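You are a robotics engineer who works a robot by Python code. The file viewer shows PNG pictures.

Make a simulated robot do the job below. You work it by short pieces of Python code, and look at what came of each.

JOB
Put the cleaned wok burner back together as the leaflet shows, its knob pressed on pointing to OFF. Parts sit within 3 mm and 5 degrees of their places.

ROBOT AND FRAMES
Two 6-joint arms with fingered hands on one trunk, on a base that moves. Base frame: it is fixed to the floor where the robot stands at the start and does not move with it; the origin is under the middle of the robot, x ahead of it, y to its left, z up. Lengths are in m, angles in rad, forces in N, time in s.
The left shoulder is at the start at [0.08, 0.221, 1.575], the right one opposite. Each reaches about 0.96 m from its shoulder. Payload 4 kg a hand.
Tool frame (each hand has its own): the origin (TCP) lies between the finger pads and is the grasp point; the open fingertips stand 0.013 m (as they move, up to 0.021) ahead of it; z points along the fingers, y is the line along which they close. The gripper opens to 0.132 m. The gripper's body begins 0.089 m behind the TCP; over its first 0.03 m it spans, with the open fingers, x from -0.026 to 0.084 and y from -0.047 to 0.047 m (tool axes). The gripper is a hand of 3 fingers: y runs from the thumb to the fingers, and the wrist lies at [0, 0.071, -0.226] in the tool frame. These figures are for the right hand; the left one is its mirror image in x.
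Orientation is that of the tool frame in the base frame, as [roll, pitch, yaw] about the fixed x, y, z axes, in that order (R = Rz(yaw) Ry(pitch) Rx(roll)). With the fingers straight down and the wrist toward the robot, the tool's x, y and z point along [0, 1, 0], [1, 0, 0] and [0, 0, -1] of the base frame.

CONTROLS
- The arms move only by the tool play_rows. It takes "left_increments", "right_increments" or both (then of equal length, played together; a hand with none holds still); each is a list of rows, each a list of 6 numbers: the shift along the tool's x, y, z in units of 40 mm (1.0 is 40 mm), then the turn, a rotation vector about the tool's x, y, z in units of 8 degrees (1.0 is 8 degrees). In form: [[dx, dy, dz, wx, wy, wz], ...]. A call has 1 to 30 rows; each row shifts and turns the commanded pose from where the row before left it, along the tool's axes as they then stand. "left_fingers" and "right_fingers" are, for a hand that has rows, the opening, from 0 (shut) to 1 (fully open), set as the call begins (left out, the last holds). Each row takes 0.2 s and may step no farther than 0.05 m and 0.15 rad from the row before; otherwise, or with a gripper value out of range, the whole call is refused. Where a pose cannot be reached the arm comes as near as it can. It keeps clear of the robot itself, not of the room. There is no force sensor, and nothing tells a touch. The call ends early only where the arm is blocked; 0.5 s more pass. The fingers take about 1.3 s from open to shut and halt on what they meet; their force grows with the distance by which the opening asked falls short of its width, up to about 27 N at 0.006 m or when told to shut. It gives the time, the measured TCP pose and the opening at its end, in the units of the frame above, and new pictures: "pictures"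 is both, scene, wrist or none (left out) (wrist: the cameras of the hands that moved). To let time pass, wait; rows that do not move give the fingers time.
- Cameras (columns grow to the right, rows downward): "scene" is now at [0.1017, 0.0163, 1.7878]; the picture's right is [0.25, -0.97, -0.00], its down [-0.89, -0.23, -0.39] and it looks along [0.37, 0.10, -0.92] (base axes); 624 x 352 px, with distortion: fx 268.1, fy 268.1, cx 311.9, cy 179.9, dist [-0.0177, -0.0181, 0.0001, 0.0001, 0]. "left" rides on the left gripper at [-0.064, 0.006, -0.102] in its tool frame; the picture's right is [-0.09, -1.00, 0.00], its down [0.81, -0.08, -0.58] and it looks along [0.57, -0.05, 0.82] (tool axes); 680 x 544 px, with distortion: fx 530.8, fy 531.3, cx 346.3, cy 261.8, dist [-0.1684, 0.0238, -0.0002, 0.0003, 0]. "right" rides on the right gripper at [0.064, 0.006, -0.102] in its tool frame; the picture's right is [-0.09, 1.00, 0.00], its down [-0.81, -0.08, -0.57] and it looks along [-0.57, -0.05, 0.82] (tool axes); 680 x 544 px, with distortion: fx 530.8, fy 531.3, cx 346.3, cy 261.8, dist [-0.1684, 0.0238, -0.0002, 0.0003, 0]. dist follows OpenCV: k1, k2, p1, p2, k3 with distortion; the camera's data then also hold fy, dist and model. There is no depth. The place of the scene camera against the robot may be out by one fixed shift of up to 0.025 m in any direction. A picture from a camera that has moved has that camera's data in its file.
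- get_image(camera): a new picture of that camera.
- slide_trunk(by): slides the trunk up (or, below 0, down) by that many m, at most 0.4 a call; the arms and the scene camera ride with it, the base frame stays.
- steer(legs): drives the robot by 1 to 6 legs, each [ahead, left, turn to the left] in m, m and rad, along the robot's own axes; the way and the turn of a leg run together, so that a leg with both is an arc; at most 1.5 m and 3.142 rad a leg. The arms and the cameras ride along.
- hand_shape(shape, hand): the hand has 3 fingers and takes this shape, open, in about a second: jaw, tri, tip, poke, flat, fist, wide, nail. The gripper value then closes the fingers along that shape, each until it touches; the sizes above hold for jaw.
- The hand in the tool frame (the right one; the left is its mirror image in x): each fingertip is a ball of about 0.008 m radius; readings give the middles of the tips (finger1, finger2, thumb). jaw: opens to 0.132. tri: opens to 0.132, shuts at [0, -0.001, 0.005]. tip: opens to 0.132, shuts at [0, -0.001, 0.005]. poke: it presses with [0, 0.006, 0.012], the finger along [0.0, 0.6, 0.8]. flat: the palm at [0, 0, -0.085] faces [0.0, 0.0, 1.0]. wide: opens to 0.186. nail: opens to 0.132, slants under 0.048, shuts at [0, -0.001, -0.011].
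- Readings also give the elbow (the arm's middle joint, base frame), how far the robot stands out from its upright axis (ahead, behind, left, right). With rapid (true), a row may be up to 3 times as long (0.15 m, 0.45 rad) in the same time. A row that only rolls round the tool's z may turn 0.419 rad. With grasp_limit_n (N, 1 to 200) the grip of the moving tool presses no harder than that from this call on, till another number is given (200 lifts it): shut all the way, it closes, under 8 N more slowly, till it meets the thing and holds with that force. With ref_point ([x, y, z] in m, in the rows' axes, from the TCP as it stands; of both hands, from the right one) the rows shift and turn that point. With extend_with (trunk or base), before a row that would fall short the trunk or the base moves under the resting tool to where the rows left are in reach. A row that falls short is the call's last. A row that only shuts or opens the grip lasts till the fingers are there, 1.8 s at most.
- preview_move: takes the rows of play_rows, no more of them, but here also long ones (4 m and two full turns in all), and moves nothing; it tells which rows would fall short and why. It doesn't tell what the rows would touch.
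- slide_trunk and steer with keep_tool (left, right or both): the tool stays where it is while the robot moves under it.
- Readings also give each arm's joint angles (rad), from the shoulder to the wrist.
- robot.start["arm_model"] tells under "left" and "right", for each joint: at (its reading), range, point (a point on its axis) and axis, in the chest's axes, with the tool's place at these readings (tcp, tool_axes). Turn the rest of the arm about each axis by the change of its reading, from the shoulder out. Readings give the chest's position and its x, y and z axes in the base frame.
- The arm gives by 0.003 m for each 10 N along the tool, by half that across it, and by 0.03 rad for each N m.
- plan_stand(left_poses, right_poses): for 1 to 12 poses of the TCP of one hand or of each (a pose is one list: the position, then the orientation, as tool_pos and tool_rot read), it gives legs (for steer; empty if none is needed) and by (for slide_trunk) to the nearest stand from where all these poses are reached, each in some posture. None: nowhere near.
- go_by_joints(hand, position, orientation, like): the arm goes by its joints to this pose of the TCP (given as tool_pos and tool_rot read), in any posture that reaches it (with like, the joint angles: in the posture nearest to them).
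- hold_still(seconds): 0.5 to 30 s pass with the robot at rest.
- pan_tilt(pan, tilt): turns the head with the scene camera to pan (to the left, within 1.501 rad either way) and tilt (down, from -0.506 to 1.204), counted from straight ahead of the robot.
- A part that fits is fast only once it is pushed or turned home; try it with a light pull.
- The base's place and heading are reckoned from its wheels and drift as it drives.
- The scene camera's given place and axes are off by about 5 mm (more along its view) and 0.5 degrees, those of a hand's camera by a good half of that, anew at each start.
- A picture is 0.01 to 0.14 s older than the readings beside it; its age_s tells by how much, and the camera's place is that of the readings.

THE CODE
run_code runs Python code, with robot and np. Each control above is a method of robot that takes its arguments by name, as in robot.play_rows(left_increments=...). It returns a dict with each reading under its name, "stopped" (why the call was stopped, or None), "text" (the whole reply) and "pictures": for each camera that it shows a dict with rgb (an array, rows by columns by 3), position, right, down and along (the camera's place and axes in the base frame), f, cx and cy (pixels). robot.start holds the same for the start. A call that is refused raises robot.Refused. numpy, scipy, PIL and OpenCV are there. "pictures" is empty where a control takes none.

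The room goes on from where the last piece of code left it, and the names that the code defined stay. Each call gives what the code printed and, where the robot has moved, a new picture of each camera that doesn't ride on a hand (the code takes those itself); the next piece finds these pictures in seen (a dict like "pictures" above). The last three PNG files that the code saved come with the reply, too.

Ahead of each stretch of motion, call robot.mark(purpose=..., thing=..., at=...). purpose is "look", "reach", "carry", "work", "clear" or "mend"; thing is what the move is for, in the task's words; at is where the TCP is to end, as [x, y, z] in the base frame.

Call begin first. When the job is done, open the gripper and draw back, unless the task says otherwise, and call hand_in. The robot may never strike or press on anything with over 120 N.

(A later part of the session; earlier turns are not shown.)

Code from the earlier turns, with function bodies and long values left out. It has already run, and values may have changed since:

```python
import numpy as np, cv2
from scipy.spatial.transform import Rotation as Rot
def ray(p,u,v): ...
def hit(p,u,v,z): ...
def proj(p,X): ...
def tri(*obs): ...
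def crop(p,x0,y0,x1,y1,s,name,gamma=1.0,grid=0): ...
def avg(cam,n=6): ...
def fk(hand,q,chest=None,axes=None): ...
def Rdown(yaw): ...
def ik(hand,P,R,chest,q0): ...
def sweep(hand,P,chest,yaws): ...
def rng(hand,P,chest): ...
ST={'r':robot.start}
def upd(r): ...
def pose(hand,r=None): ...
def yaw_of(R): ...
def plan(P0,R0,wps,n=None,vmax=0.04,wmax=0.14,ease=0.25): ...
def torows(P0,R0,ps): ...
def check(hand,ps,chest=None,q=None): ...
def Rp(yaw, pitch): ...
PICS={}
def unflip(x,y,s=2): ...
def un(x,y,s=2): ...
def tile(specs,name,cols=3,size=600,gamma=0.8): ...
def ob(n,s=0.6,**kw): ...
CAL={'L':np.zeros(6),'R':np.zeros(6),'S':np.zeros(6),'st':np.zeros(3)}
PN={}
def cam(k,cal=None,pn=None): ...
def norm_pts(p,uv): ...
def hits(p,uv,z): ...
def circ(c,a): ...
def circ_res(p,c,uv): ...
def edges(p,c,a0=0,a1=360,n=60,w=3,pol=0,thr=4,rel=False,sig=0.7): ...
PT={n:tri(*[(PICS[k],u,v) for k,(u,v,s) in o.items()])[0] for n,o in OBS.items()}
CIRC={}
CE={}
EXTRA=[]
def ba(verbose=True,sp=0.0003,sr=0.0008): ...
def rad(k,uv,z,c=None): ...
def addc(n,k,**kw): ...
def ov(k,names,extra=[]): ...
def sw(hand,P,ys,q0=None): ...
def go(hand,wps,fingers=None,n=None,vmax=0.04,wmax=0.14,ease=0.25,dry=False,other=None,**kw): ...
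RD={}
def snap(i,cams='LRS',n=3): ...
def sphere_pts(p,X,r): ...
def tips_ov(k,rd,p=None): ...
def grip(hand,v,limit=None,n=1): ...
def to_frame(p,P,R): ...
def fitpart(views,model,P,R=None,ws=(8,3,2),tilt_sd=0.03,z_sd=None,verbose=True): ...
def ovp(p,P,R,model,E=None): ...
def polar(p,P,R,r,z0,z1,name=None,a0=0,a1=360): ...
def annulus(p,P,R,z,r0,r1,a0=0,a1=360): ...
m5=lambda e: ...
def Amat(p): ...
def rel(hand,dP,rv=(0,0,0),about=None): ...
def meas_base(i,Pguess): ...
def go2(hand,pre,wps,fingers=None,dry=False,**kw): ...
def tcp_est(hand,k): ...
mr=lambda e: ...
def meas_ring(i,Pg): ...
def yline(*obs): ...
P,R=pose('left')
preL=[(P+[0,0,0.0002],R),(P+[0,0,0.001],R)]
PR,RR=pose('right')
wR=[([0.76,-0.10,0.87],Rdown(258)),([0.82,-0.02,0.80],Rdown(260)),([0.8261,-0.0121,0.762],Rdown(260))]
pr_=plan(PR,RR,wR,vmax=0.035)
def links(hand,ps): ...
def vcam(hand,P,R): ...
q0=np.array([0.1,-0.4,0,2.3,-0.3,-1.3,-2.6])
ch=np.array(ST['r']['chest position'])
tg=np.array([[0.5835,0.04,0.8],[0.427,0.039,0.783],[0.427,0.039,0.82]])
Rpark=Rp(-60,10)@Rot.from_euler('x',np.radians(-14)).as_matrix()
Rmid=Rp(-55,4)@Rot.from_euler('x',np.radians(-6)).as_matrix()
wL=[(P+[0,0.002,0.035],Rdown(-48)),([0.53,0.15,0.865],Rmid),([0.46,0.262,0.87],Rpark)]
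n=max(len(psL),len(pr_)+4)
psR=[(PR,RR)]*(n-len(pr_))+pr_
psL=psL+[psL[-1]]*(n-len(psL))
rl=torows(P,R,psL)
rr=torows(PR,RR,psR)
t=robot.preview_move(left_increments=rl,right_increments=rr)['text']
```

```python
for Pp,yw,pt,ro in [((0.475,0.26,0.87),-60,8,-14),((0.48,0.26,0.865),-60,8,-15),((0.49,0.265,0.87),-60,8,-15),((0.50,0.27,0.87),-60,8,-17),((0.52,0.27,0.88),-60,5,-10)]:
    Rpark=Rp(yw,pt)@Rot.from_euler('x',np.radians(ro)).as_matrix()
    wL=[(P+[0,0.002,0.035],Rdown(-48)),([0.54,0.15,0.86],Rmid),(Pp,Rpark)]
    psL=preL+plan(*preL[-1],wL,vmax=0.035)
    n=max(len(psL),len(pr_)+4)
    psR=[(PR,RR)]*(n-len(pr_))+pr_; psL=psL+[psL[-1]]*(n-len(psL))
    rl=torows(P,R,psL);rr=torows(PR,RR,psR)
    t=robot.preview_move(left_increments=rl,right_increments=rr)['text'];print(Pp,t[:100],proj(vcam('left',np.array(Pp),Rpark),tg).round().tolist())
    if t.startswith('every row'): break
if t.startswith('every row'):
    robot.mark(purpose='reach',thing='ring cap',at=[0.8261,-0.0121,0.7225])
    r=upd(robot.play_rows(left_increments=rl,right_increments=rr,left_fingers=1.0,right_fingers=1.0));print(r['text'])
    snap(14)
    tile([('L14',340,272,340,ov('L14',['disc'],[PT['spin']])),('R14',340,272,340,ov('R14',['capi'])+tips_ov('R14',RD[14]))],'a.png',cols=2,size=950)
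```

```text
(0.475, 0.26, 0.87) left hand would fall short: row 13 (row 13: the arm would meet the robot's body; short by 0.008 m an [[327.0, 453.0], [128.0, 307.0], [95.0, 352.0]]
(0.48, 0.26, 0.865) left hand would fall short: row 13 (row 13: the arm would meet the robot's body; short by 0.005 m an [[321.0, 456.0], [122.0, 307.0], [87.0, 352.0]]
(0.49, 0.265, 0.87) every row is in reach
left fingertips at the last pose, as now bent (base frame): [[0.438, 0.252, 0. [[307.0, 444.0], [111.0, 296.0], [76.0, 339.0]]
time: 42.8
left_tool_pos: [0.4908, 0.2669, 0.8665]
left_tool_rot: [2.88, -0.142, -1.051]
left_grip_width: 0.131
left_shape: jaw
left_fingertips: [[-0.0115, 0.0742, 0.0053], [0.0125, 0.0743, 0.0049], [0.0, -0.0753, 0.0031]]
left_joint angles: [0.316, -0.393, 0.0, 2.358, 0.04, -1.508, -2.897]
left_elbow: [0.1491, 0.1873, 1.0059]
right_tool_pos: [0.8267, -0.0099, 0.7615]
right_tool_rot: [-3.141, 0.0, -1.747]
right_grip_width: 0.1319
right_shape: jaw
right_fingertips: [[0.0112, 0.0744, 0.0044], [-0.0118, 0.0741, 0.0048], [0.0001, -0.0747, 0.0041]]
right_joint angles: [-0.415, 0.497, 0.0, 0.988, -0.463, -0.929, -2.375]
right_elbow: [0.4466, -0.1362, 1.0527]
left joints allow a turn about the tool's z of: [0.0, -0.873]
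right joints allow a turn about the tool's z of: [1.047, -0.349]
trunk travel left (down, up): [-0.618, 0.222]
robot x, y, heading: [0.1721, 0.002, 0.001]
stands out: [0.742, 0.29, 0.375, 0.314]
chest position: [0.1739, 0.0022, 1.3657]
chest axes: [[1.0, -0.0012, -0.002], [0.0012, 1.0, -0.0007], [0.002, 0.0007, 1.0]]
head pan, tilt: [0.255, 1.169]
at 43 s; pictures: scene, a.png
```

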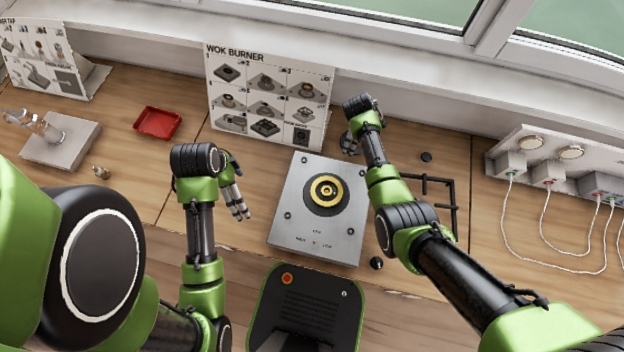

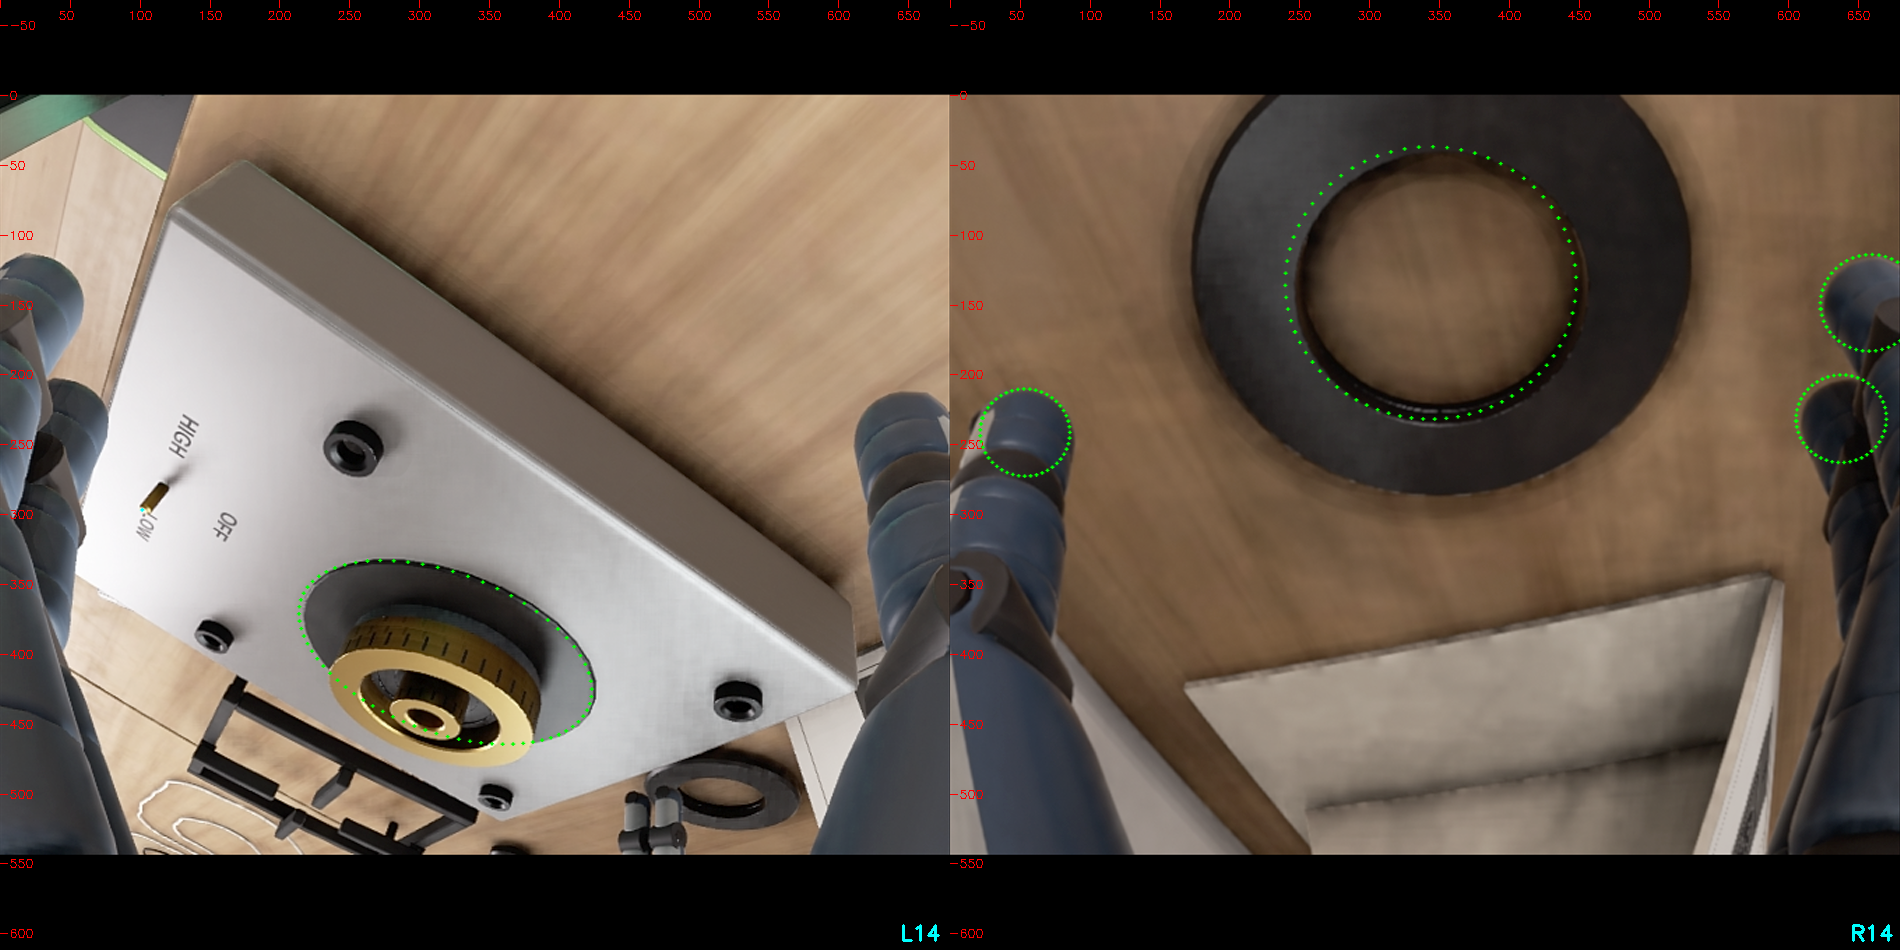

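```python
tile([('L14',110,287,22),('L14',252,252,26),('L14',153,388,18),('L14',354,502,18),('L14',528,433,22),('L14',304,447,32)],'a.png',cols=3,size=600,gamma=.6)
tile([('R14',55,240,55,tips_ov('R14',RD[14])),('R14',640,190,85,tips_ov('R14',RD[14])),('R14',352,140,190),('L14',510,505,70)],'b.png',cols=2,size=800,gamma=.55)
```

```text
at 43 s; pictures: a.png, b.png
```

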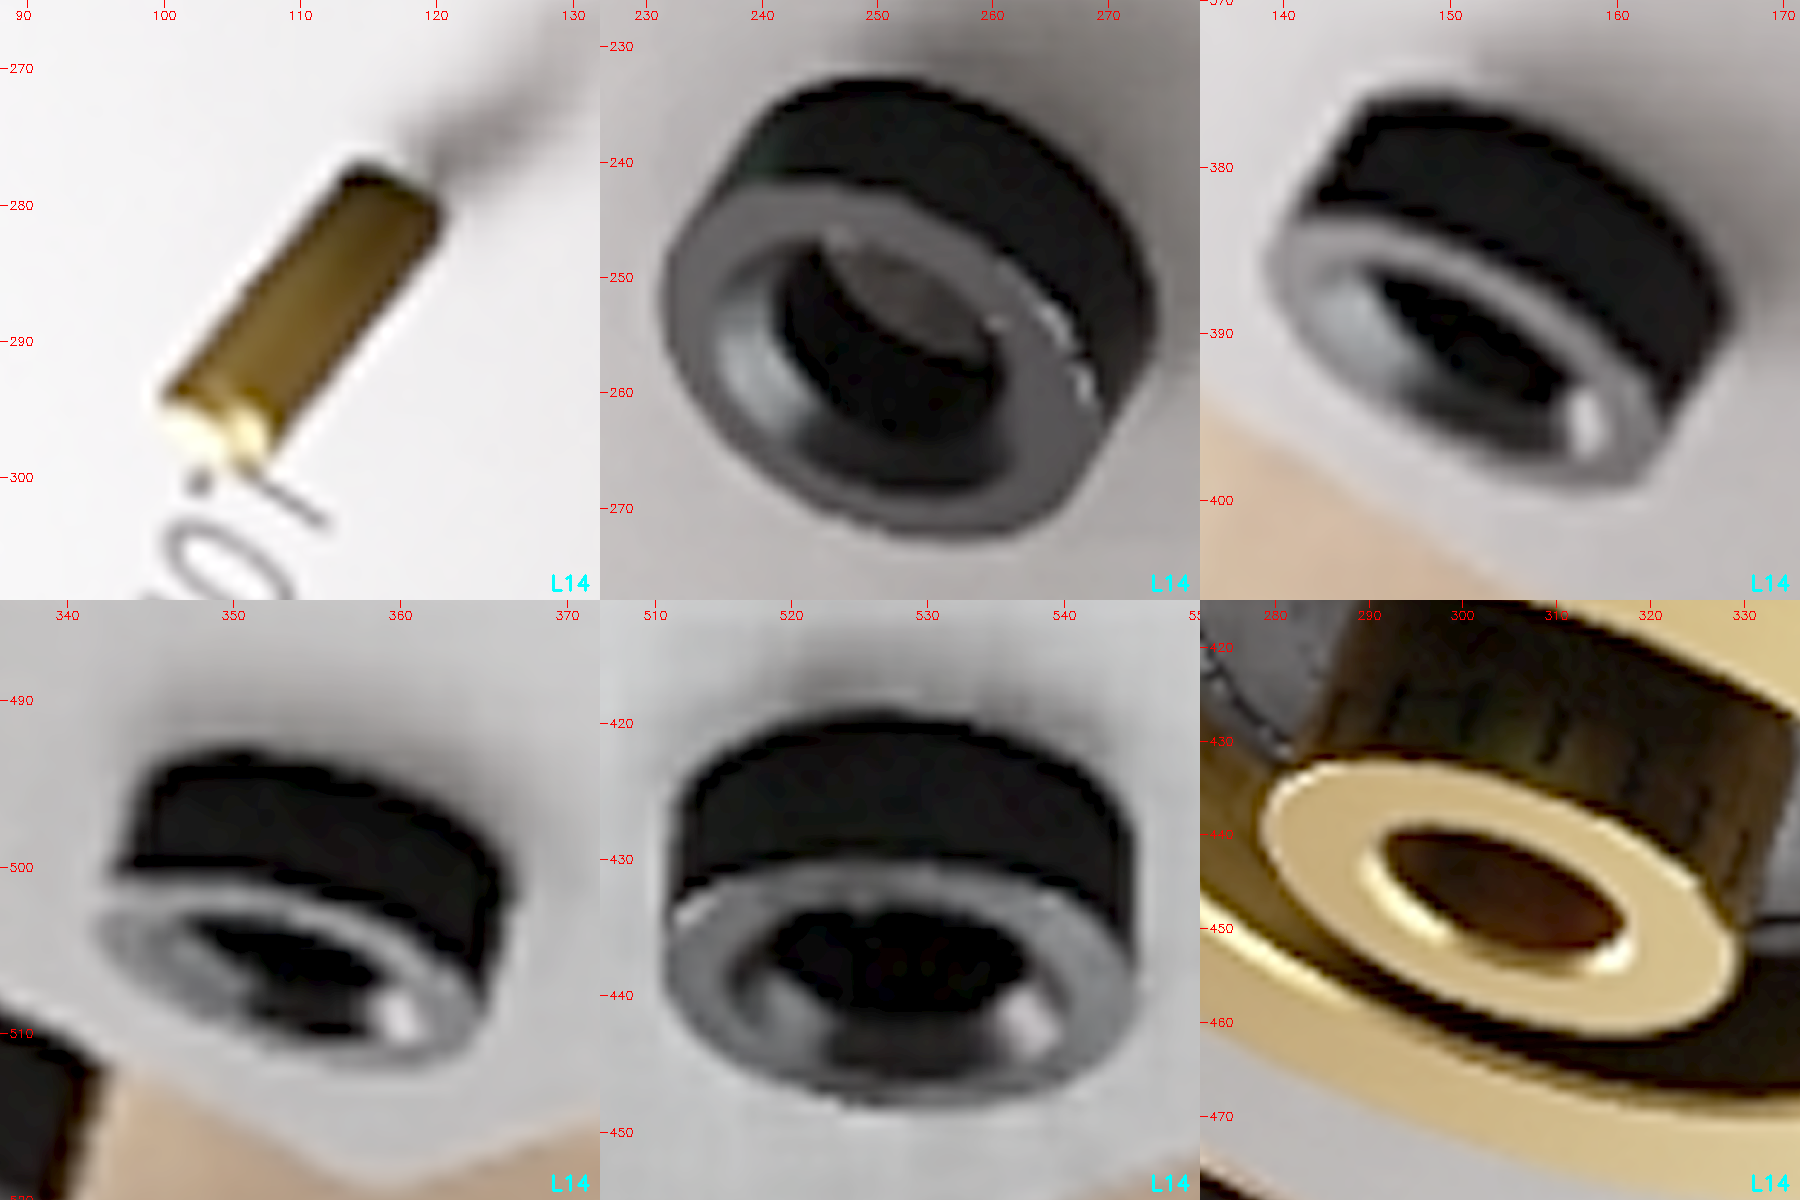

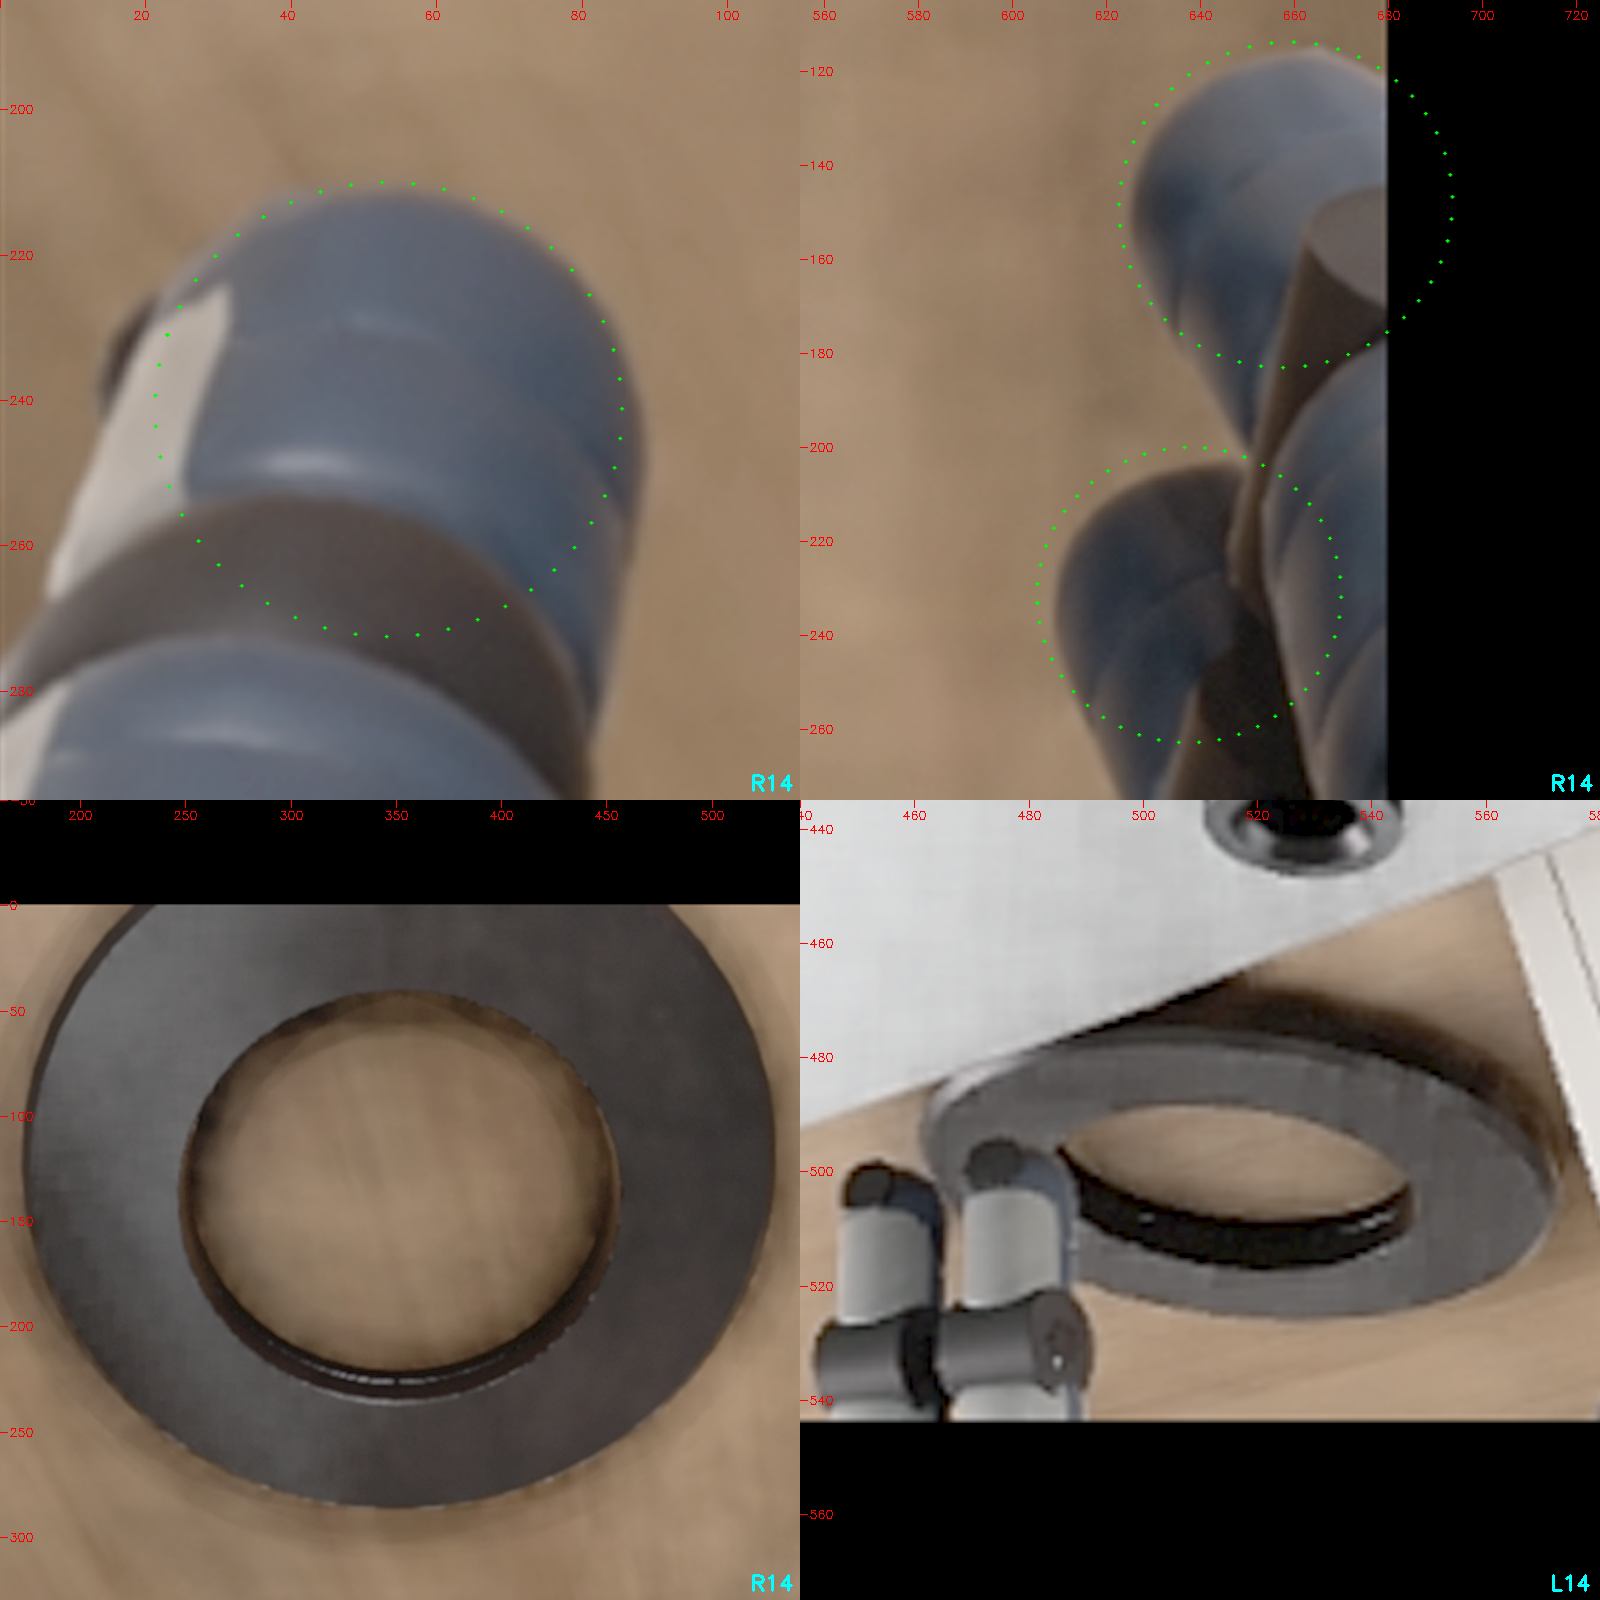

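```python
ob('spin',L14=(103.6,296.2));ob('sFL',L14=(250.0,257.3));ob('sFR',L14=(150.8,391.2));ob('sBR',L14=(353.5,506.2));ob('sBL',L14=(528,439.2))
MOUNT={}
for h,k,rd in[('L','L4',RD[4]),('R','R6',RD[6])]:
    hand={'L':'left','R':'right'}[h];s=-1 if h=='L' else 1
    As=[pose(hand,RD[i])[1].T@Amat(PICS[h+str(i)]) for i in RD if h+str(i) in PICS]
    ps=[pose(hand,RD[i])[1].T@(PICS[h+str(i)]['position']-pose(hand,RD[i])[0]) for i in RD if h+str(i) in PICS]
    A=Rot.from_matrix(np.array(As)).mean().as_matrix();print(h,np.mean(ps,0).round(4),np.std(ps,0).round(4),len(ps))
    MOUNT[h]=(np.array([s*0.064,0.0062,-0.1018]),A)
def toolcam(h,cal=None):
    cal=cal or CAL;pos,A=MOUNT[h];c=cal[h];q=dict(PICS[h+'6']);A2=A@Rot.from_rotvec(c[3:]).as_matrix()
    q.update(position=pos+A@c[:3],right=A2[:,0],down=A2[:,1],along=A2[:,2]);return q
TIPS_R=np.array([[0.0118,0.0742,0.005],[-0.0118,0.0742,0.005],[0,-0.0748,0.004]])
print(proj(toolcam('R'),TIPS_R))
EXTRA.append(lambda pt,ci,cal:((proj(toolcam('R',cal),TIPS_R)-[[660.5,151],[642,234],[56.5,241.5]])/2.0).ravel())
c=CIRC['capi']+[-0.002,0.001,0,0]
for it in range(2):
    e=edges(cam('R14'),c if it==0 else CIRC['capi'],a0=115,a1=245,rel=True,w=6-4*it,pol=0,n=30,thr=1.5,sig=1)
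    CE['capi']['R14']=np.vstack([e,[(246.7,134),(456.3,132),(350,236),(300,224.5),(400,225.5)]])
    e1=edges(cam('L14'),CIRC['capi'],a0=120,a1=240,rel=True,w=3,pol=-1,n=30);e2=edges(cam('L14'),CIRC['capi'],a0=-50,a1=50,rel=True,w=3,pol=1,n=30,thr=2)
    e=np.vstack([e1,e2]);CE['capi']['L14']=e[e[:,0]>492]
    e=edges(cam('L14'),CIRC['disc'],w=3,pol=1,n=72);CE['disc']['L14']=e[~((e[:,0]>232)&(e[:,0]<385)&(e[:,1]>405))]
    ba(verbose=it==1,sp=0.0007,sr=0.001)
for k in['R14','L14']: print(k,(PN[k]*1e3).round(1))
tile([('R14',352,140,190,ov('R14',['capi'])),('L14',320,400,120,ov('L14',['disc']))],'b.png',cols=2,size=800,gamma=.55)
```

```text
L [-0.0639  0.0054 -0.1016] [0.0007 0.0011 0.001 ] 11
R [ 0.0658  0.0072 -0.1022] [0.0002 0.0007 0.0003] 8
[[663.67129152 143.19383155]
 [643.95455382 229.93620986]
 [ 53.65539952 239.73287049]]
  circ disc R1 60 0.06 0.15
  circ disc R2 60 0.21 0.32
  circ disc R3 60 -0.03 0.32
  circ disc L6 60 -0.01 0.34
  circ disc R10 60 -0.17 0.28
  circ disc L12 11 0.0 0.17
  circ disc L14 50 0.02 0.6
  circ brim L0 60 0.04 0.28
  circ brim L1 60 0.11 0.14
  circ brim L3 57 -0.0 0.13
  circ brim R1 60 0.03 0.35
  circ brim R2 60 0.08 0.25
  circ brim L4 48 -0.08 0.15
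  circ btopo L0 60 0.01 0.13
  circ btopo L1 60 -0.13 0.12
  circ btopo L3 60 -0.01 0.13
  circ btopo R1 60 -0.08 0.73
  circ btopo R2 60 -0.11 0.47
  circ btopo L4 60 0.1 0.23
  circ ringo L0 60 -0.23 0.52
  circ ringo R1 60 0.04 0.19
  circ ringo R2 60 -0.08 0.24
  circ ringo L10 60 0.03 0.18
  circ t6 L6 49 0.05 0.57
  circ t6 R6 60 0.01 0.35
  circ capi L12 58 0.07 0.23
  circ capi R2 30 0.06 0.14
  circ capi R3 31 -0.0 0.21
  circ capi R1 31 -0.01 0.29
  circ capi R14 19 -0.23 2.23
  circ capi L14 55 0.06 0.14
cost 64.33572794323571
L [-1.1  1.   2.8 -0.8  4.2 -1.6] +- [0.5 0.8 0.6 1.6 1.5 1.3]
R [-0.9  2.4 -0.6  1.5  2.1  2.3] +- [0.4 0.3 0.5 1.4 1.3 1.4]
S [ 0.  0.  0.  0.  0. -0.] +- [15. 15. 15.  8.  8.  8.]
st [-0.5  0.8 -1.1] +- [0.7 0.9 1.2]
jet [0.5833 0.0397 0.7876] [0.4 0.4 0.9]
ign [0.5834 0.0142 0.7928] [0.4 0.9 1.1]
ign0 [0.5835 0.014  0.7705] [0.4 0.9 1.2]
spin [0.4261 0.0386 0.7825] [0.5 0.6 0.9]
sBR [ 0.6818 -0.058   0.7752] [0.5 0.5 0.8]
sFR [ 0.4855 -0.0586  0.7754] [0.5 0.6 0.9]
sFL [0.4849 0.1373 0.7751] [0.5 0.6 0.9]
sBL [0.6813 0.1379 0.7755] [0.5 0.5 0.8]
leaf [0.7497 0.5169 0.7167] [1.  1.  1.4]
hBL [0.7113 0.1779 0.7667] [0.8 0.9 1.2]
hBR [ 0.7121 -0.0977  0.7652] [1.3 1.5 2.8]
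hFR [ 0.3908 -0.1     0.7651] [1.2 1.5 3.8]
btop [0.619  0.372  0.7391] [0.5 0.5 1.2]
ringc [0.4689 0.2947 0.7257] [1.2 1.3 2.5]
disc [0.5834 0.0397 0.7682 0.0751] [0.4 0.4 0.8 0.1]
brim [0.6191 0.3719 0.7181 0.0479] [0.5 0.5 1.1 0.2]
btopo [0.619  0.3719 0.7403 0.0168] [0.5 0.5 1.  0.1]
ringo [0.469  0.2965 0.7274 0.0497] [0.5 0.5 1.1 0.3]
t6 [0.5872 0.039  0.8308 0.0169] [0.4 0.6 0.8 0.1]
capi [ 0.826  -0.0129  0.7195  0.0307] [0.6 0.5 0.9 0.1]
R14 [ 0.6 -0.3 -0.4 -0.2 -0.1 -0.1]
L14 [-0.8 -1.1  0.  -0.3  0.3 -0.7]
at 43 s; pictures: b.png
```

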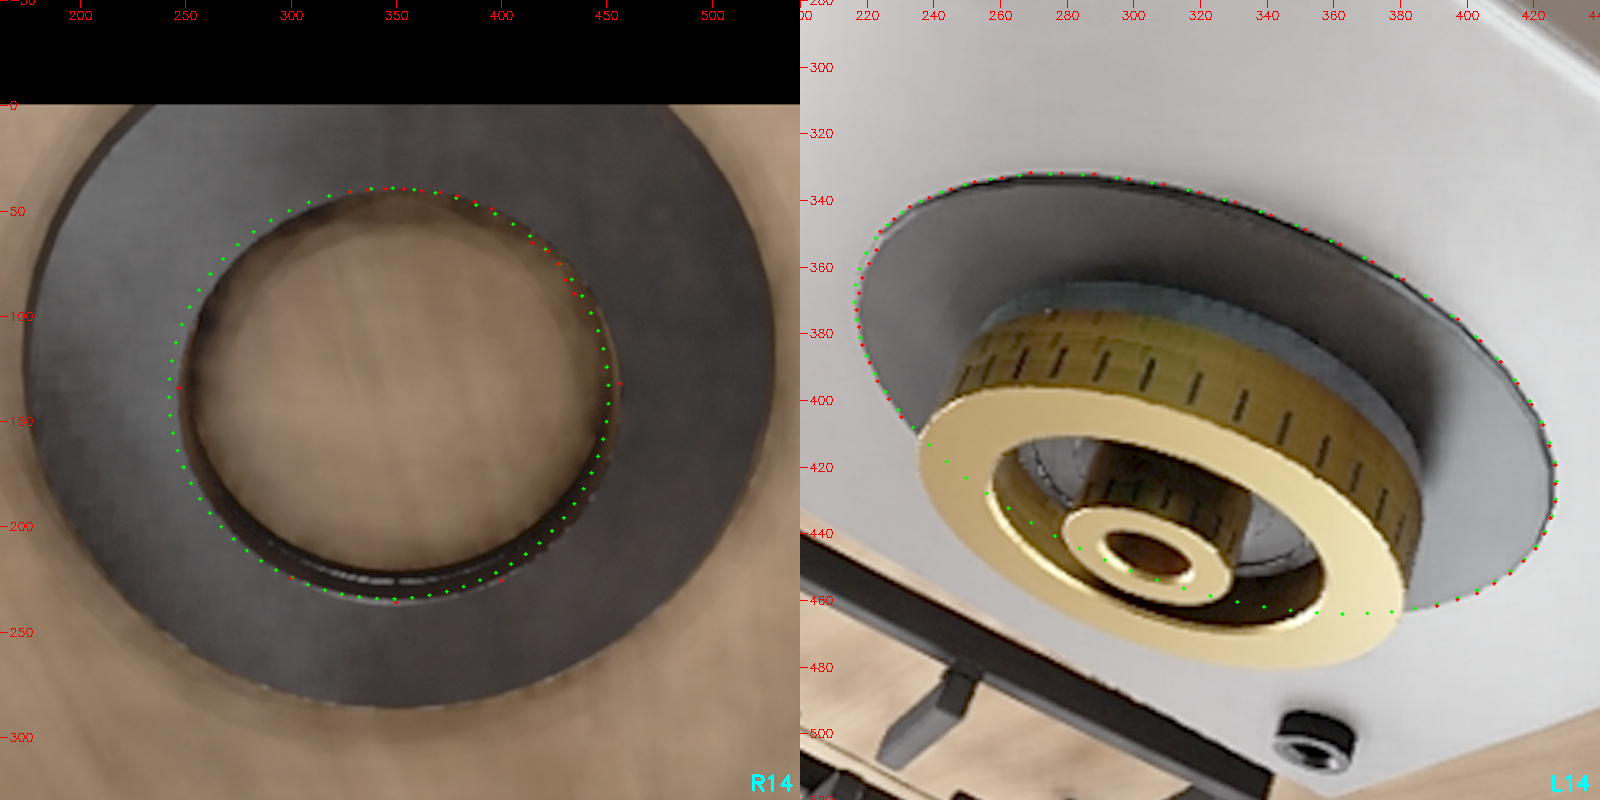

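```python
CE['capi']['R14']=np.array([(246.7,134),(456.3,132),(350,236),(300,224.5),(400,225.5),(350,40.3),(300,54),(400,51)])
c=rad('R14',CE['capi']['R14'],0.7195);print(c)
PN['R14']=PN['R14']+np.r_[CIRC['capi'][:2]-c[:2],0,0,0,0]
ba(verbose=False,sp=0.0007,sr=0.001)
print(CIRC['capi'].round(4),(PN['R14']*1e3).round(1),(CAL['R']*1e3).round(1),circ_res(cam('R14'),CIRC['capi'],CE['capi']['R14']).round(1))
c=CIRC['capi']
MC={'i':(0,0.0307),'o':(-0.003,0.0532),'t':(0,0.0505)}
p=cam('R14')
e=edges(p,[c[0],c[1],c[2]-0.003,0.0532],w=5,pol=1,n=72);print(np.c_[np.degrees(np.arctan2(*(hits(p,e,c[2]-0.003)[:,1::-1]-c[1::-1]).T)).round(),rad('R14',e,c[2]-0.003,c)*1e3].T.round(1))
tile([('R14',352,140,190,ovp(p,c[:3],np.eye(3),MC))],'b.png',cols=1,size=1000,gamma=.55)
print('tcp est',tcp_est('right','R14'),tcp_est('right','R14')+PN['R14'][:3]/2)
```

```text
[ 0.82465273 -0.01185956  0.7195      0.03098964]
[ 0.8253 -0.0128  0.7204  0.0307] [ 1.2 -0.7 -0.7 -0.3 -0.3 -0.2] [-1.   2.3 -0.6  0.6  2.7  2.2] [ 0.   0.1  0.3 -0.4 -0.4 -0.3  0.5 -0.3]
[[   0.    10.    15.    20.    25.    30.    35.    40.    45.    50.    55.    65.    70.    75.    80.    85.    90.    95.   100.   105.   110.
   115.   120.   125.   130.   135.   140.   145.   150.   155.   160.   165.   170.   175.   180.  -175.  -170.  -165.  -160.  -155.  -150.   -60.
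   -55.   -50.   -45.   -40.   -35.   -30.   -25.   -20.   -15.   -10. ]
 [  53.7   54.4   53.8   53.7   53.8   53.2   53.7   53.7   53.9   53.2   53.5   53.5   53.2   53.6   53.2   53.2   53.6   53.2   53.2   53.1   53.1
    53.2   53.1   53.    53.5   53.7   53.7   53.6   53.7   53.6   53.5   53.6   53.6   53.4   53.5   53.5   53.4   53.4   53.4   53.3   53.3   53.3
    53.3   53.3   53.4   53.4   53.4   53.5   53.5   53.5   53.6   53.6]]
tcp est [ 0.82597353 -0.01054262  0.76200185] [ 0.82659346 -0.0108861   0.76167147]
at 43 s; pictures: b.png
```

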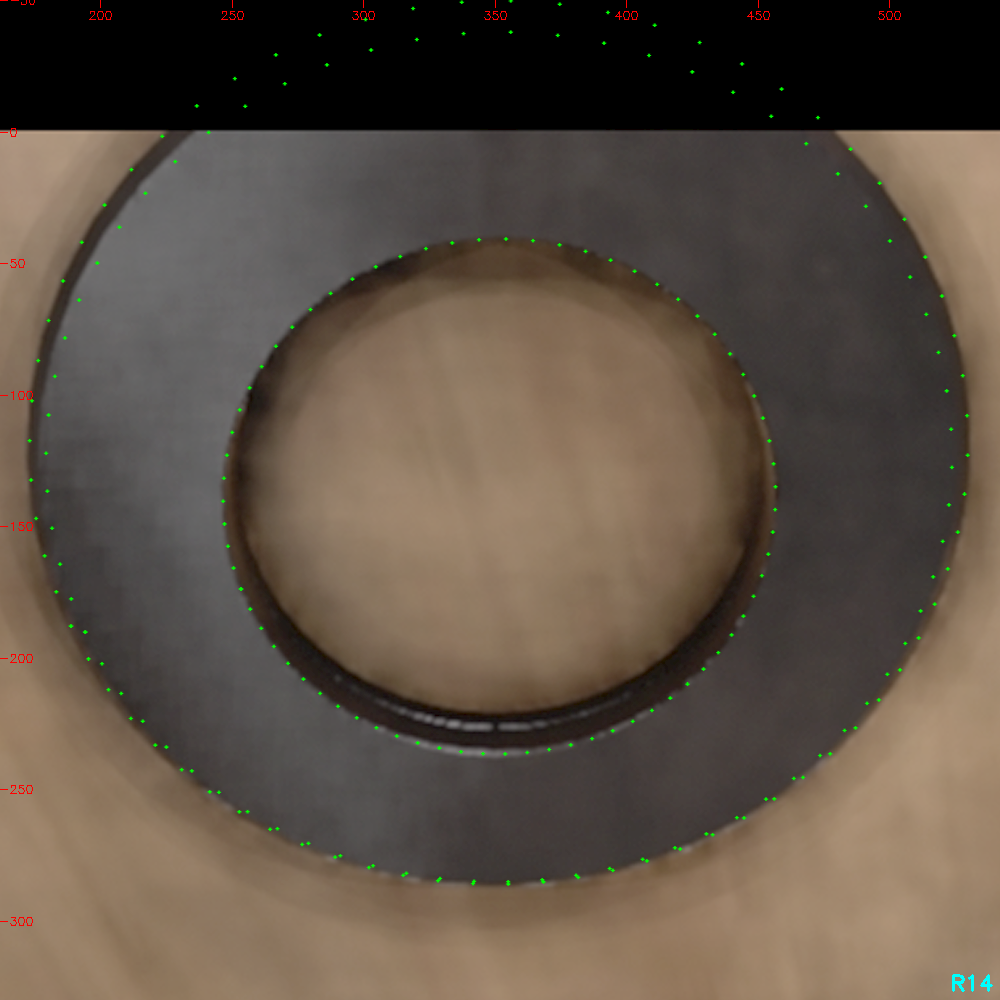

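```python
def cam_tcp(k):
    """TCP pose implied by the (refined) camera of picture k"""
    p=cam(k);t=toolcam(k[0]);R=Amat(p)@Amat(t).T
    return p['position']-R@t['position'],R
Pc_,Rc_=cam_tcp('R14');print(Pc_,yaw_of(Rc_))
c=CIRC['capi'];ztab=c[2]-0.0095
Rt=Rdown(260);Pt=np.array([c[0],c[1],ztab+0.013-0.0008])+Rt@[0,0.0007,0]
d=Pt-Pc_;print(Pt,d)
P,R=pose('right')
go('right',[(P+d*[1,1,0.6],Rt),(P+d,Rt)],n=6,ease=0.5)
snap(15,'LR')
tile([('R15',340,272,340,ovp(cam('R15'),c[:3],np.eye(3),MC)),('L14',510,490,70),('L15',510,490,70)],'a.png',cols=3,size=660,gamma=.6)
```

```text
[ 0.82667855 -0.01147556  0.76189172] -100.21221315248012
[ 0.82456934 -0.01265802  0.72314803] [-0.00210921 -0.00118247 -0.03874369]
right rows 6 t 44.3 stopped None pos [ 0.824  -0.0119  0.7236] err mm [-0.6 -0.8  0.8] rot err deg [ 0.05 -0.04  0.36] yaw -99.6 grip 0.1319
 tips [[0.0112, 0.0744, 0.0044], [-0.0118, 0.0741, 0.0048], [0.0001, -0.0747, 0.0041]] q [-0.412, 0.529, 0.0, 0.822, -0.51, -0.805, -2.306] chest [0.1737, 0.0021, 1.3657]
at 44 s; pictures: scene, a.png
```

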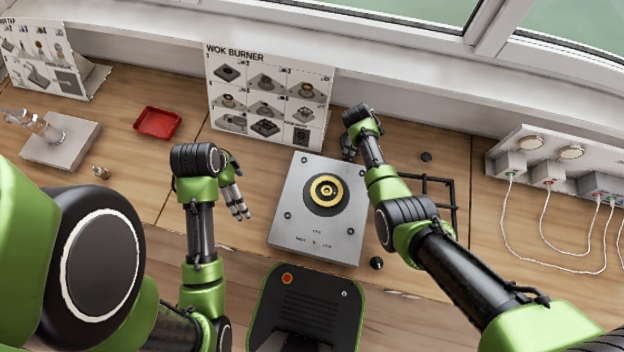

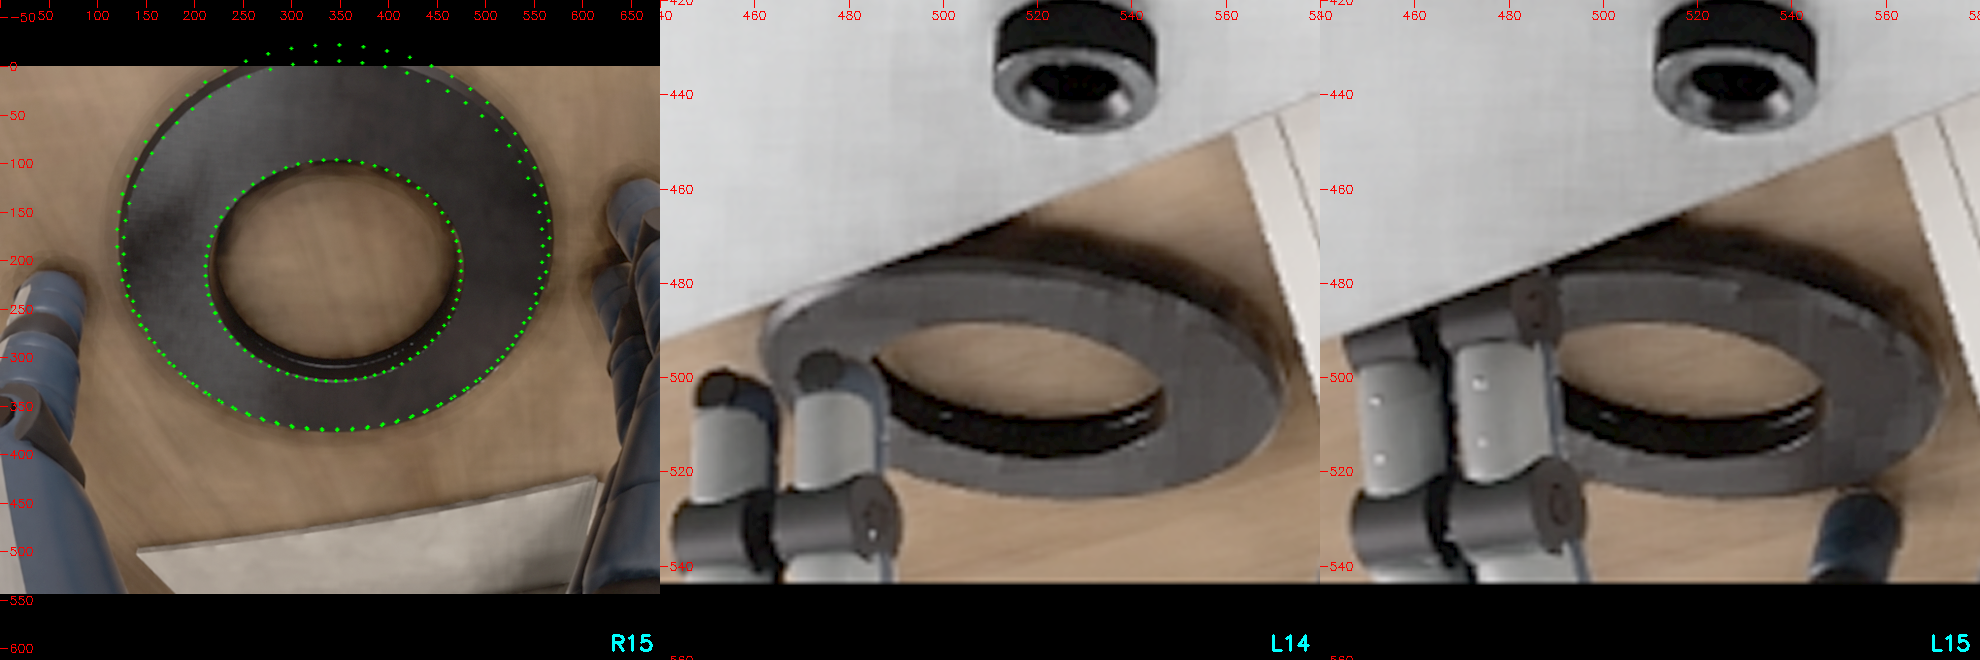

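```python
mc=lambda e:~(((e[:,0]<140)&(e[:,1]>190)&(e[:,1]<290))|((e[:,0]>540)&(e[:,1]>110)&(e[:,1]<290)))
MC={'i':(0,0.0307),'o':(-0.003,0.0534),'t':(0,0.0505)}
p=cam('R15')
Pk,Rk,E=fitpart([(p,[('o',dict(n=120,pol=1,thr=2))],None)],MC,c[:3],tilt_sd=0.002)
Pc_,Rc_=cam_tcp('R15');print('cap top in tool',(Rc_.T@(Pk-Pc_)*1e3).round(1))
p=cam('R14')
Pk2,Rk2,E2=fitpart([(p,[('o',dict(n=120,pol=1,thr=2))],None)],MC,c[:3],tilt_sd=0.002)
Pc2,Rc2=cam_tcp('R14');print('cap top in tool',(Rc2.T@(Pk2-Pc2)*1e3).round(1))
tile([('R15',560,200,120),('R15',100,230,120)],'a.png',cols=2,size=800,gamma=.6)
```

```text
part [ 0.8246 -0.0123  0.721 ] axis deg [-0.03 -0.  ] [('o', 101, -0.07, 0.65)]
cap top in tool [-1.5 -0.8  1.9]
part [ 0.8253 -0.0127  0.7207] axis deg [-0.01  0.03] [('o', 93, -0.0, 0.54)]
cap top in tool [ 1.6  1.1 41.2]
at 44 s; pictures: a.png
```

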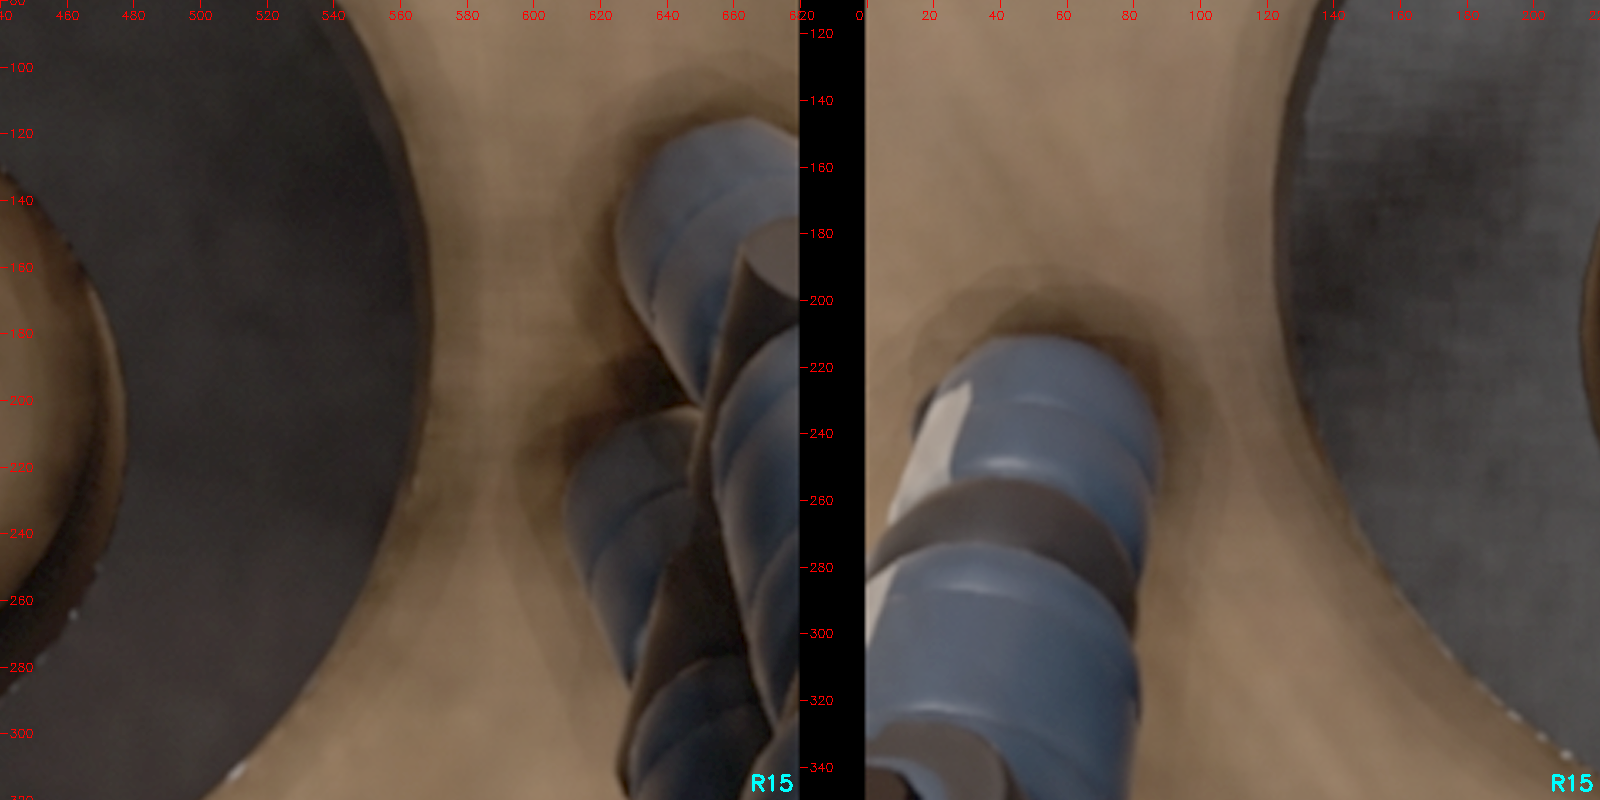

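```python
r=upd(robot.play_rows(right_increments=[[-0.0012/0.04,0,0.0005/0.04,0,0,0],[0]*6,[0]*6,[0]*6],right_fingers=0,grasp_limit_n=12))
print(r['time'],r['right_grip_width'],r['right_fingertips'],r['right_tool_pos'])
snap(16,'LR')
p=cam('R16')
Pk,Rk,E=fitpart([(p,[('o',dict(n=120,pol=1,thr=2))],mc)],MC,c[:3])
Pc_,Rc_=cam_tcp('R16');offc=Rc_.T@(Pk-Pc_);print('cap top in tool',(offc*1e3).round(1))
tile([(p,340,272,340,ovp(p,Pk,Rk,MC,E)),('L16',510,490,70)],'a.png',cols=2,size=900,gamma=.6)
```

```text
45.7 0.1003 [[0.0119, 0.059, 0.0049], [-0.0116, 0.0602, 0.0052], [0.0008, -0.059, 0.0038]] [0.8255, -0.0101, 0.7239]
part [ 0.8241 -0.0136  0.7206] axis deg [-0.45 -0.26] [('o', 73, -0.03, 0.49)]
cap top in tool [ 0.5 -0.   2.3]
at 46 s; pictures: scene, a.png
```

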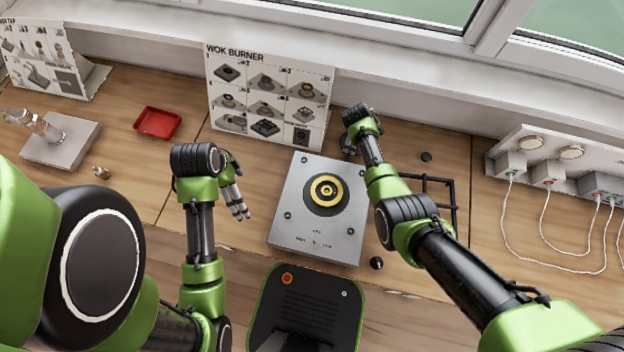

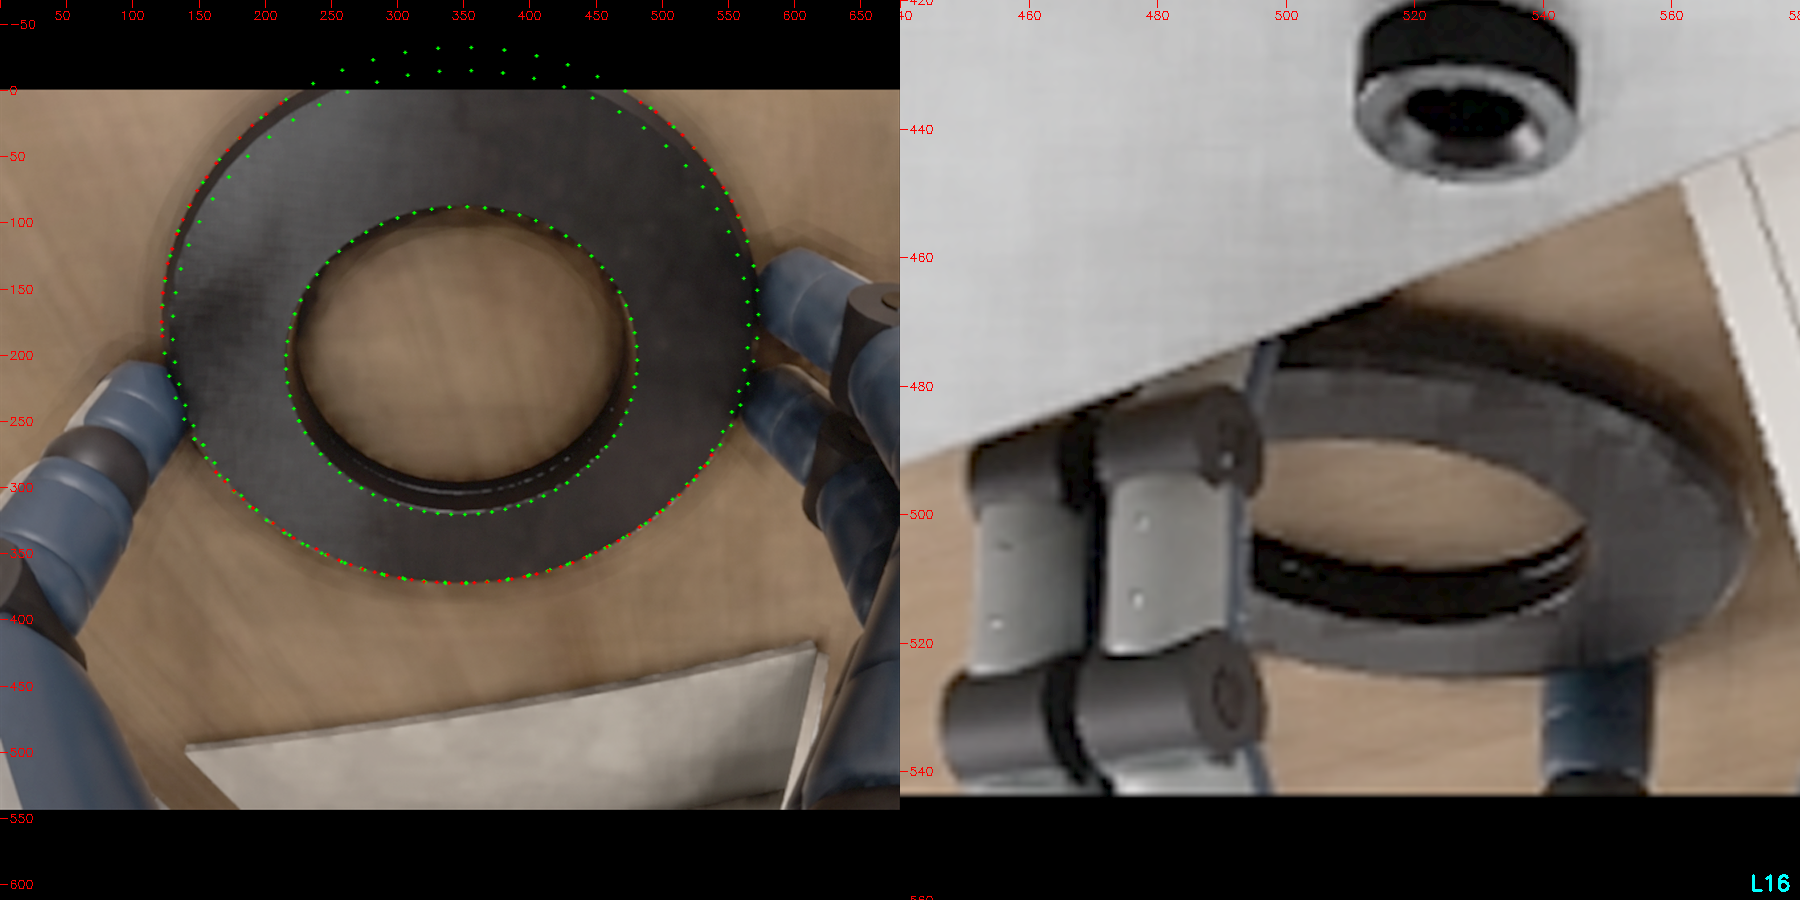

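```python
robot.mark(purpose='carry',thing='ring cap',at=[0.5834,0.0397,0.805])
go('right',[rel('right',[0,0,0.02])],n=3,ease=0)
snap(17,'R')
p=cam('R17');Pc_,Rc_=cam_tcp('R17')
Pk,Rk,E=fitpart([(p,[('o',dict(n=120,pol=1,thr=2))],mc)],MC,Pc_+Rc_@offc)
offc=Rc_.T@(Pk-Pc_);print('cap top in tool',(offc*1e3).round(1))
tile([(p,340,272,340,ovp(p,Pk,Rk,MC,E))],'a.png',cols=1,size=900,gamma=.6)
```

```text
right rows 3 t 47.0 stopped None pos [ 0.8247 -0.0105  0.7423] err mm [-0.8 -0.4 -1.6] rot err deg [ 0.08 -0.19 -0.  ] yaw -99.6 grip 0.0566
 tips [[0.0118, 0.0384, 0.0047], [-0.0121, 0.0386, 0.005], [0.0001, -0.0366, 0.004]] q [-0.414, 0.506, 0.0, 0.918, -0.48, -0.871, -2.349] chest [0.1737, 0.0021, 1.3657]
part [ 0.8244 -0.0114  0.7379] axis deg [-0.53 -0.25] [('o', 17, 0.12, 1.0)]
cap top in tool [-0.4  0.   4.1]
at 49 s; pictures: scene, a.png
```

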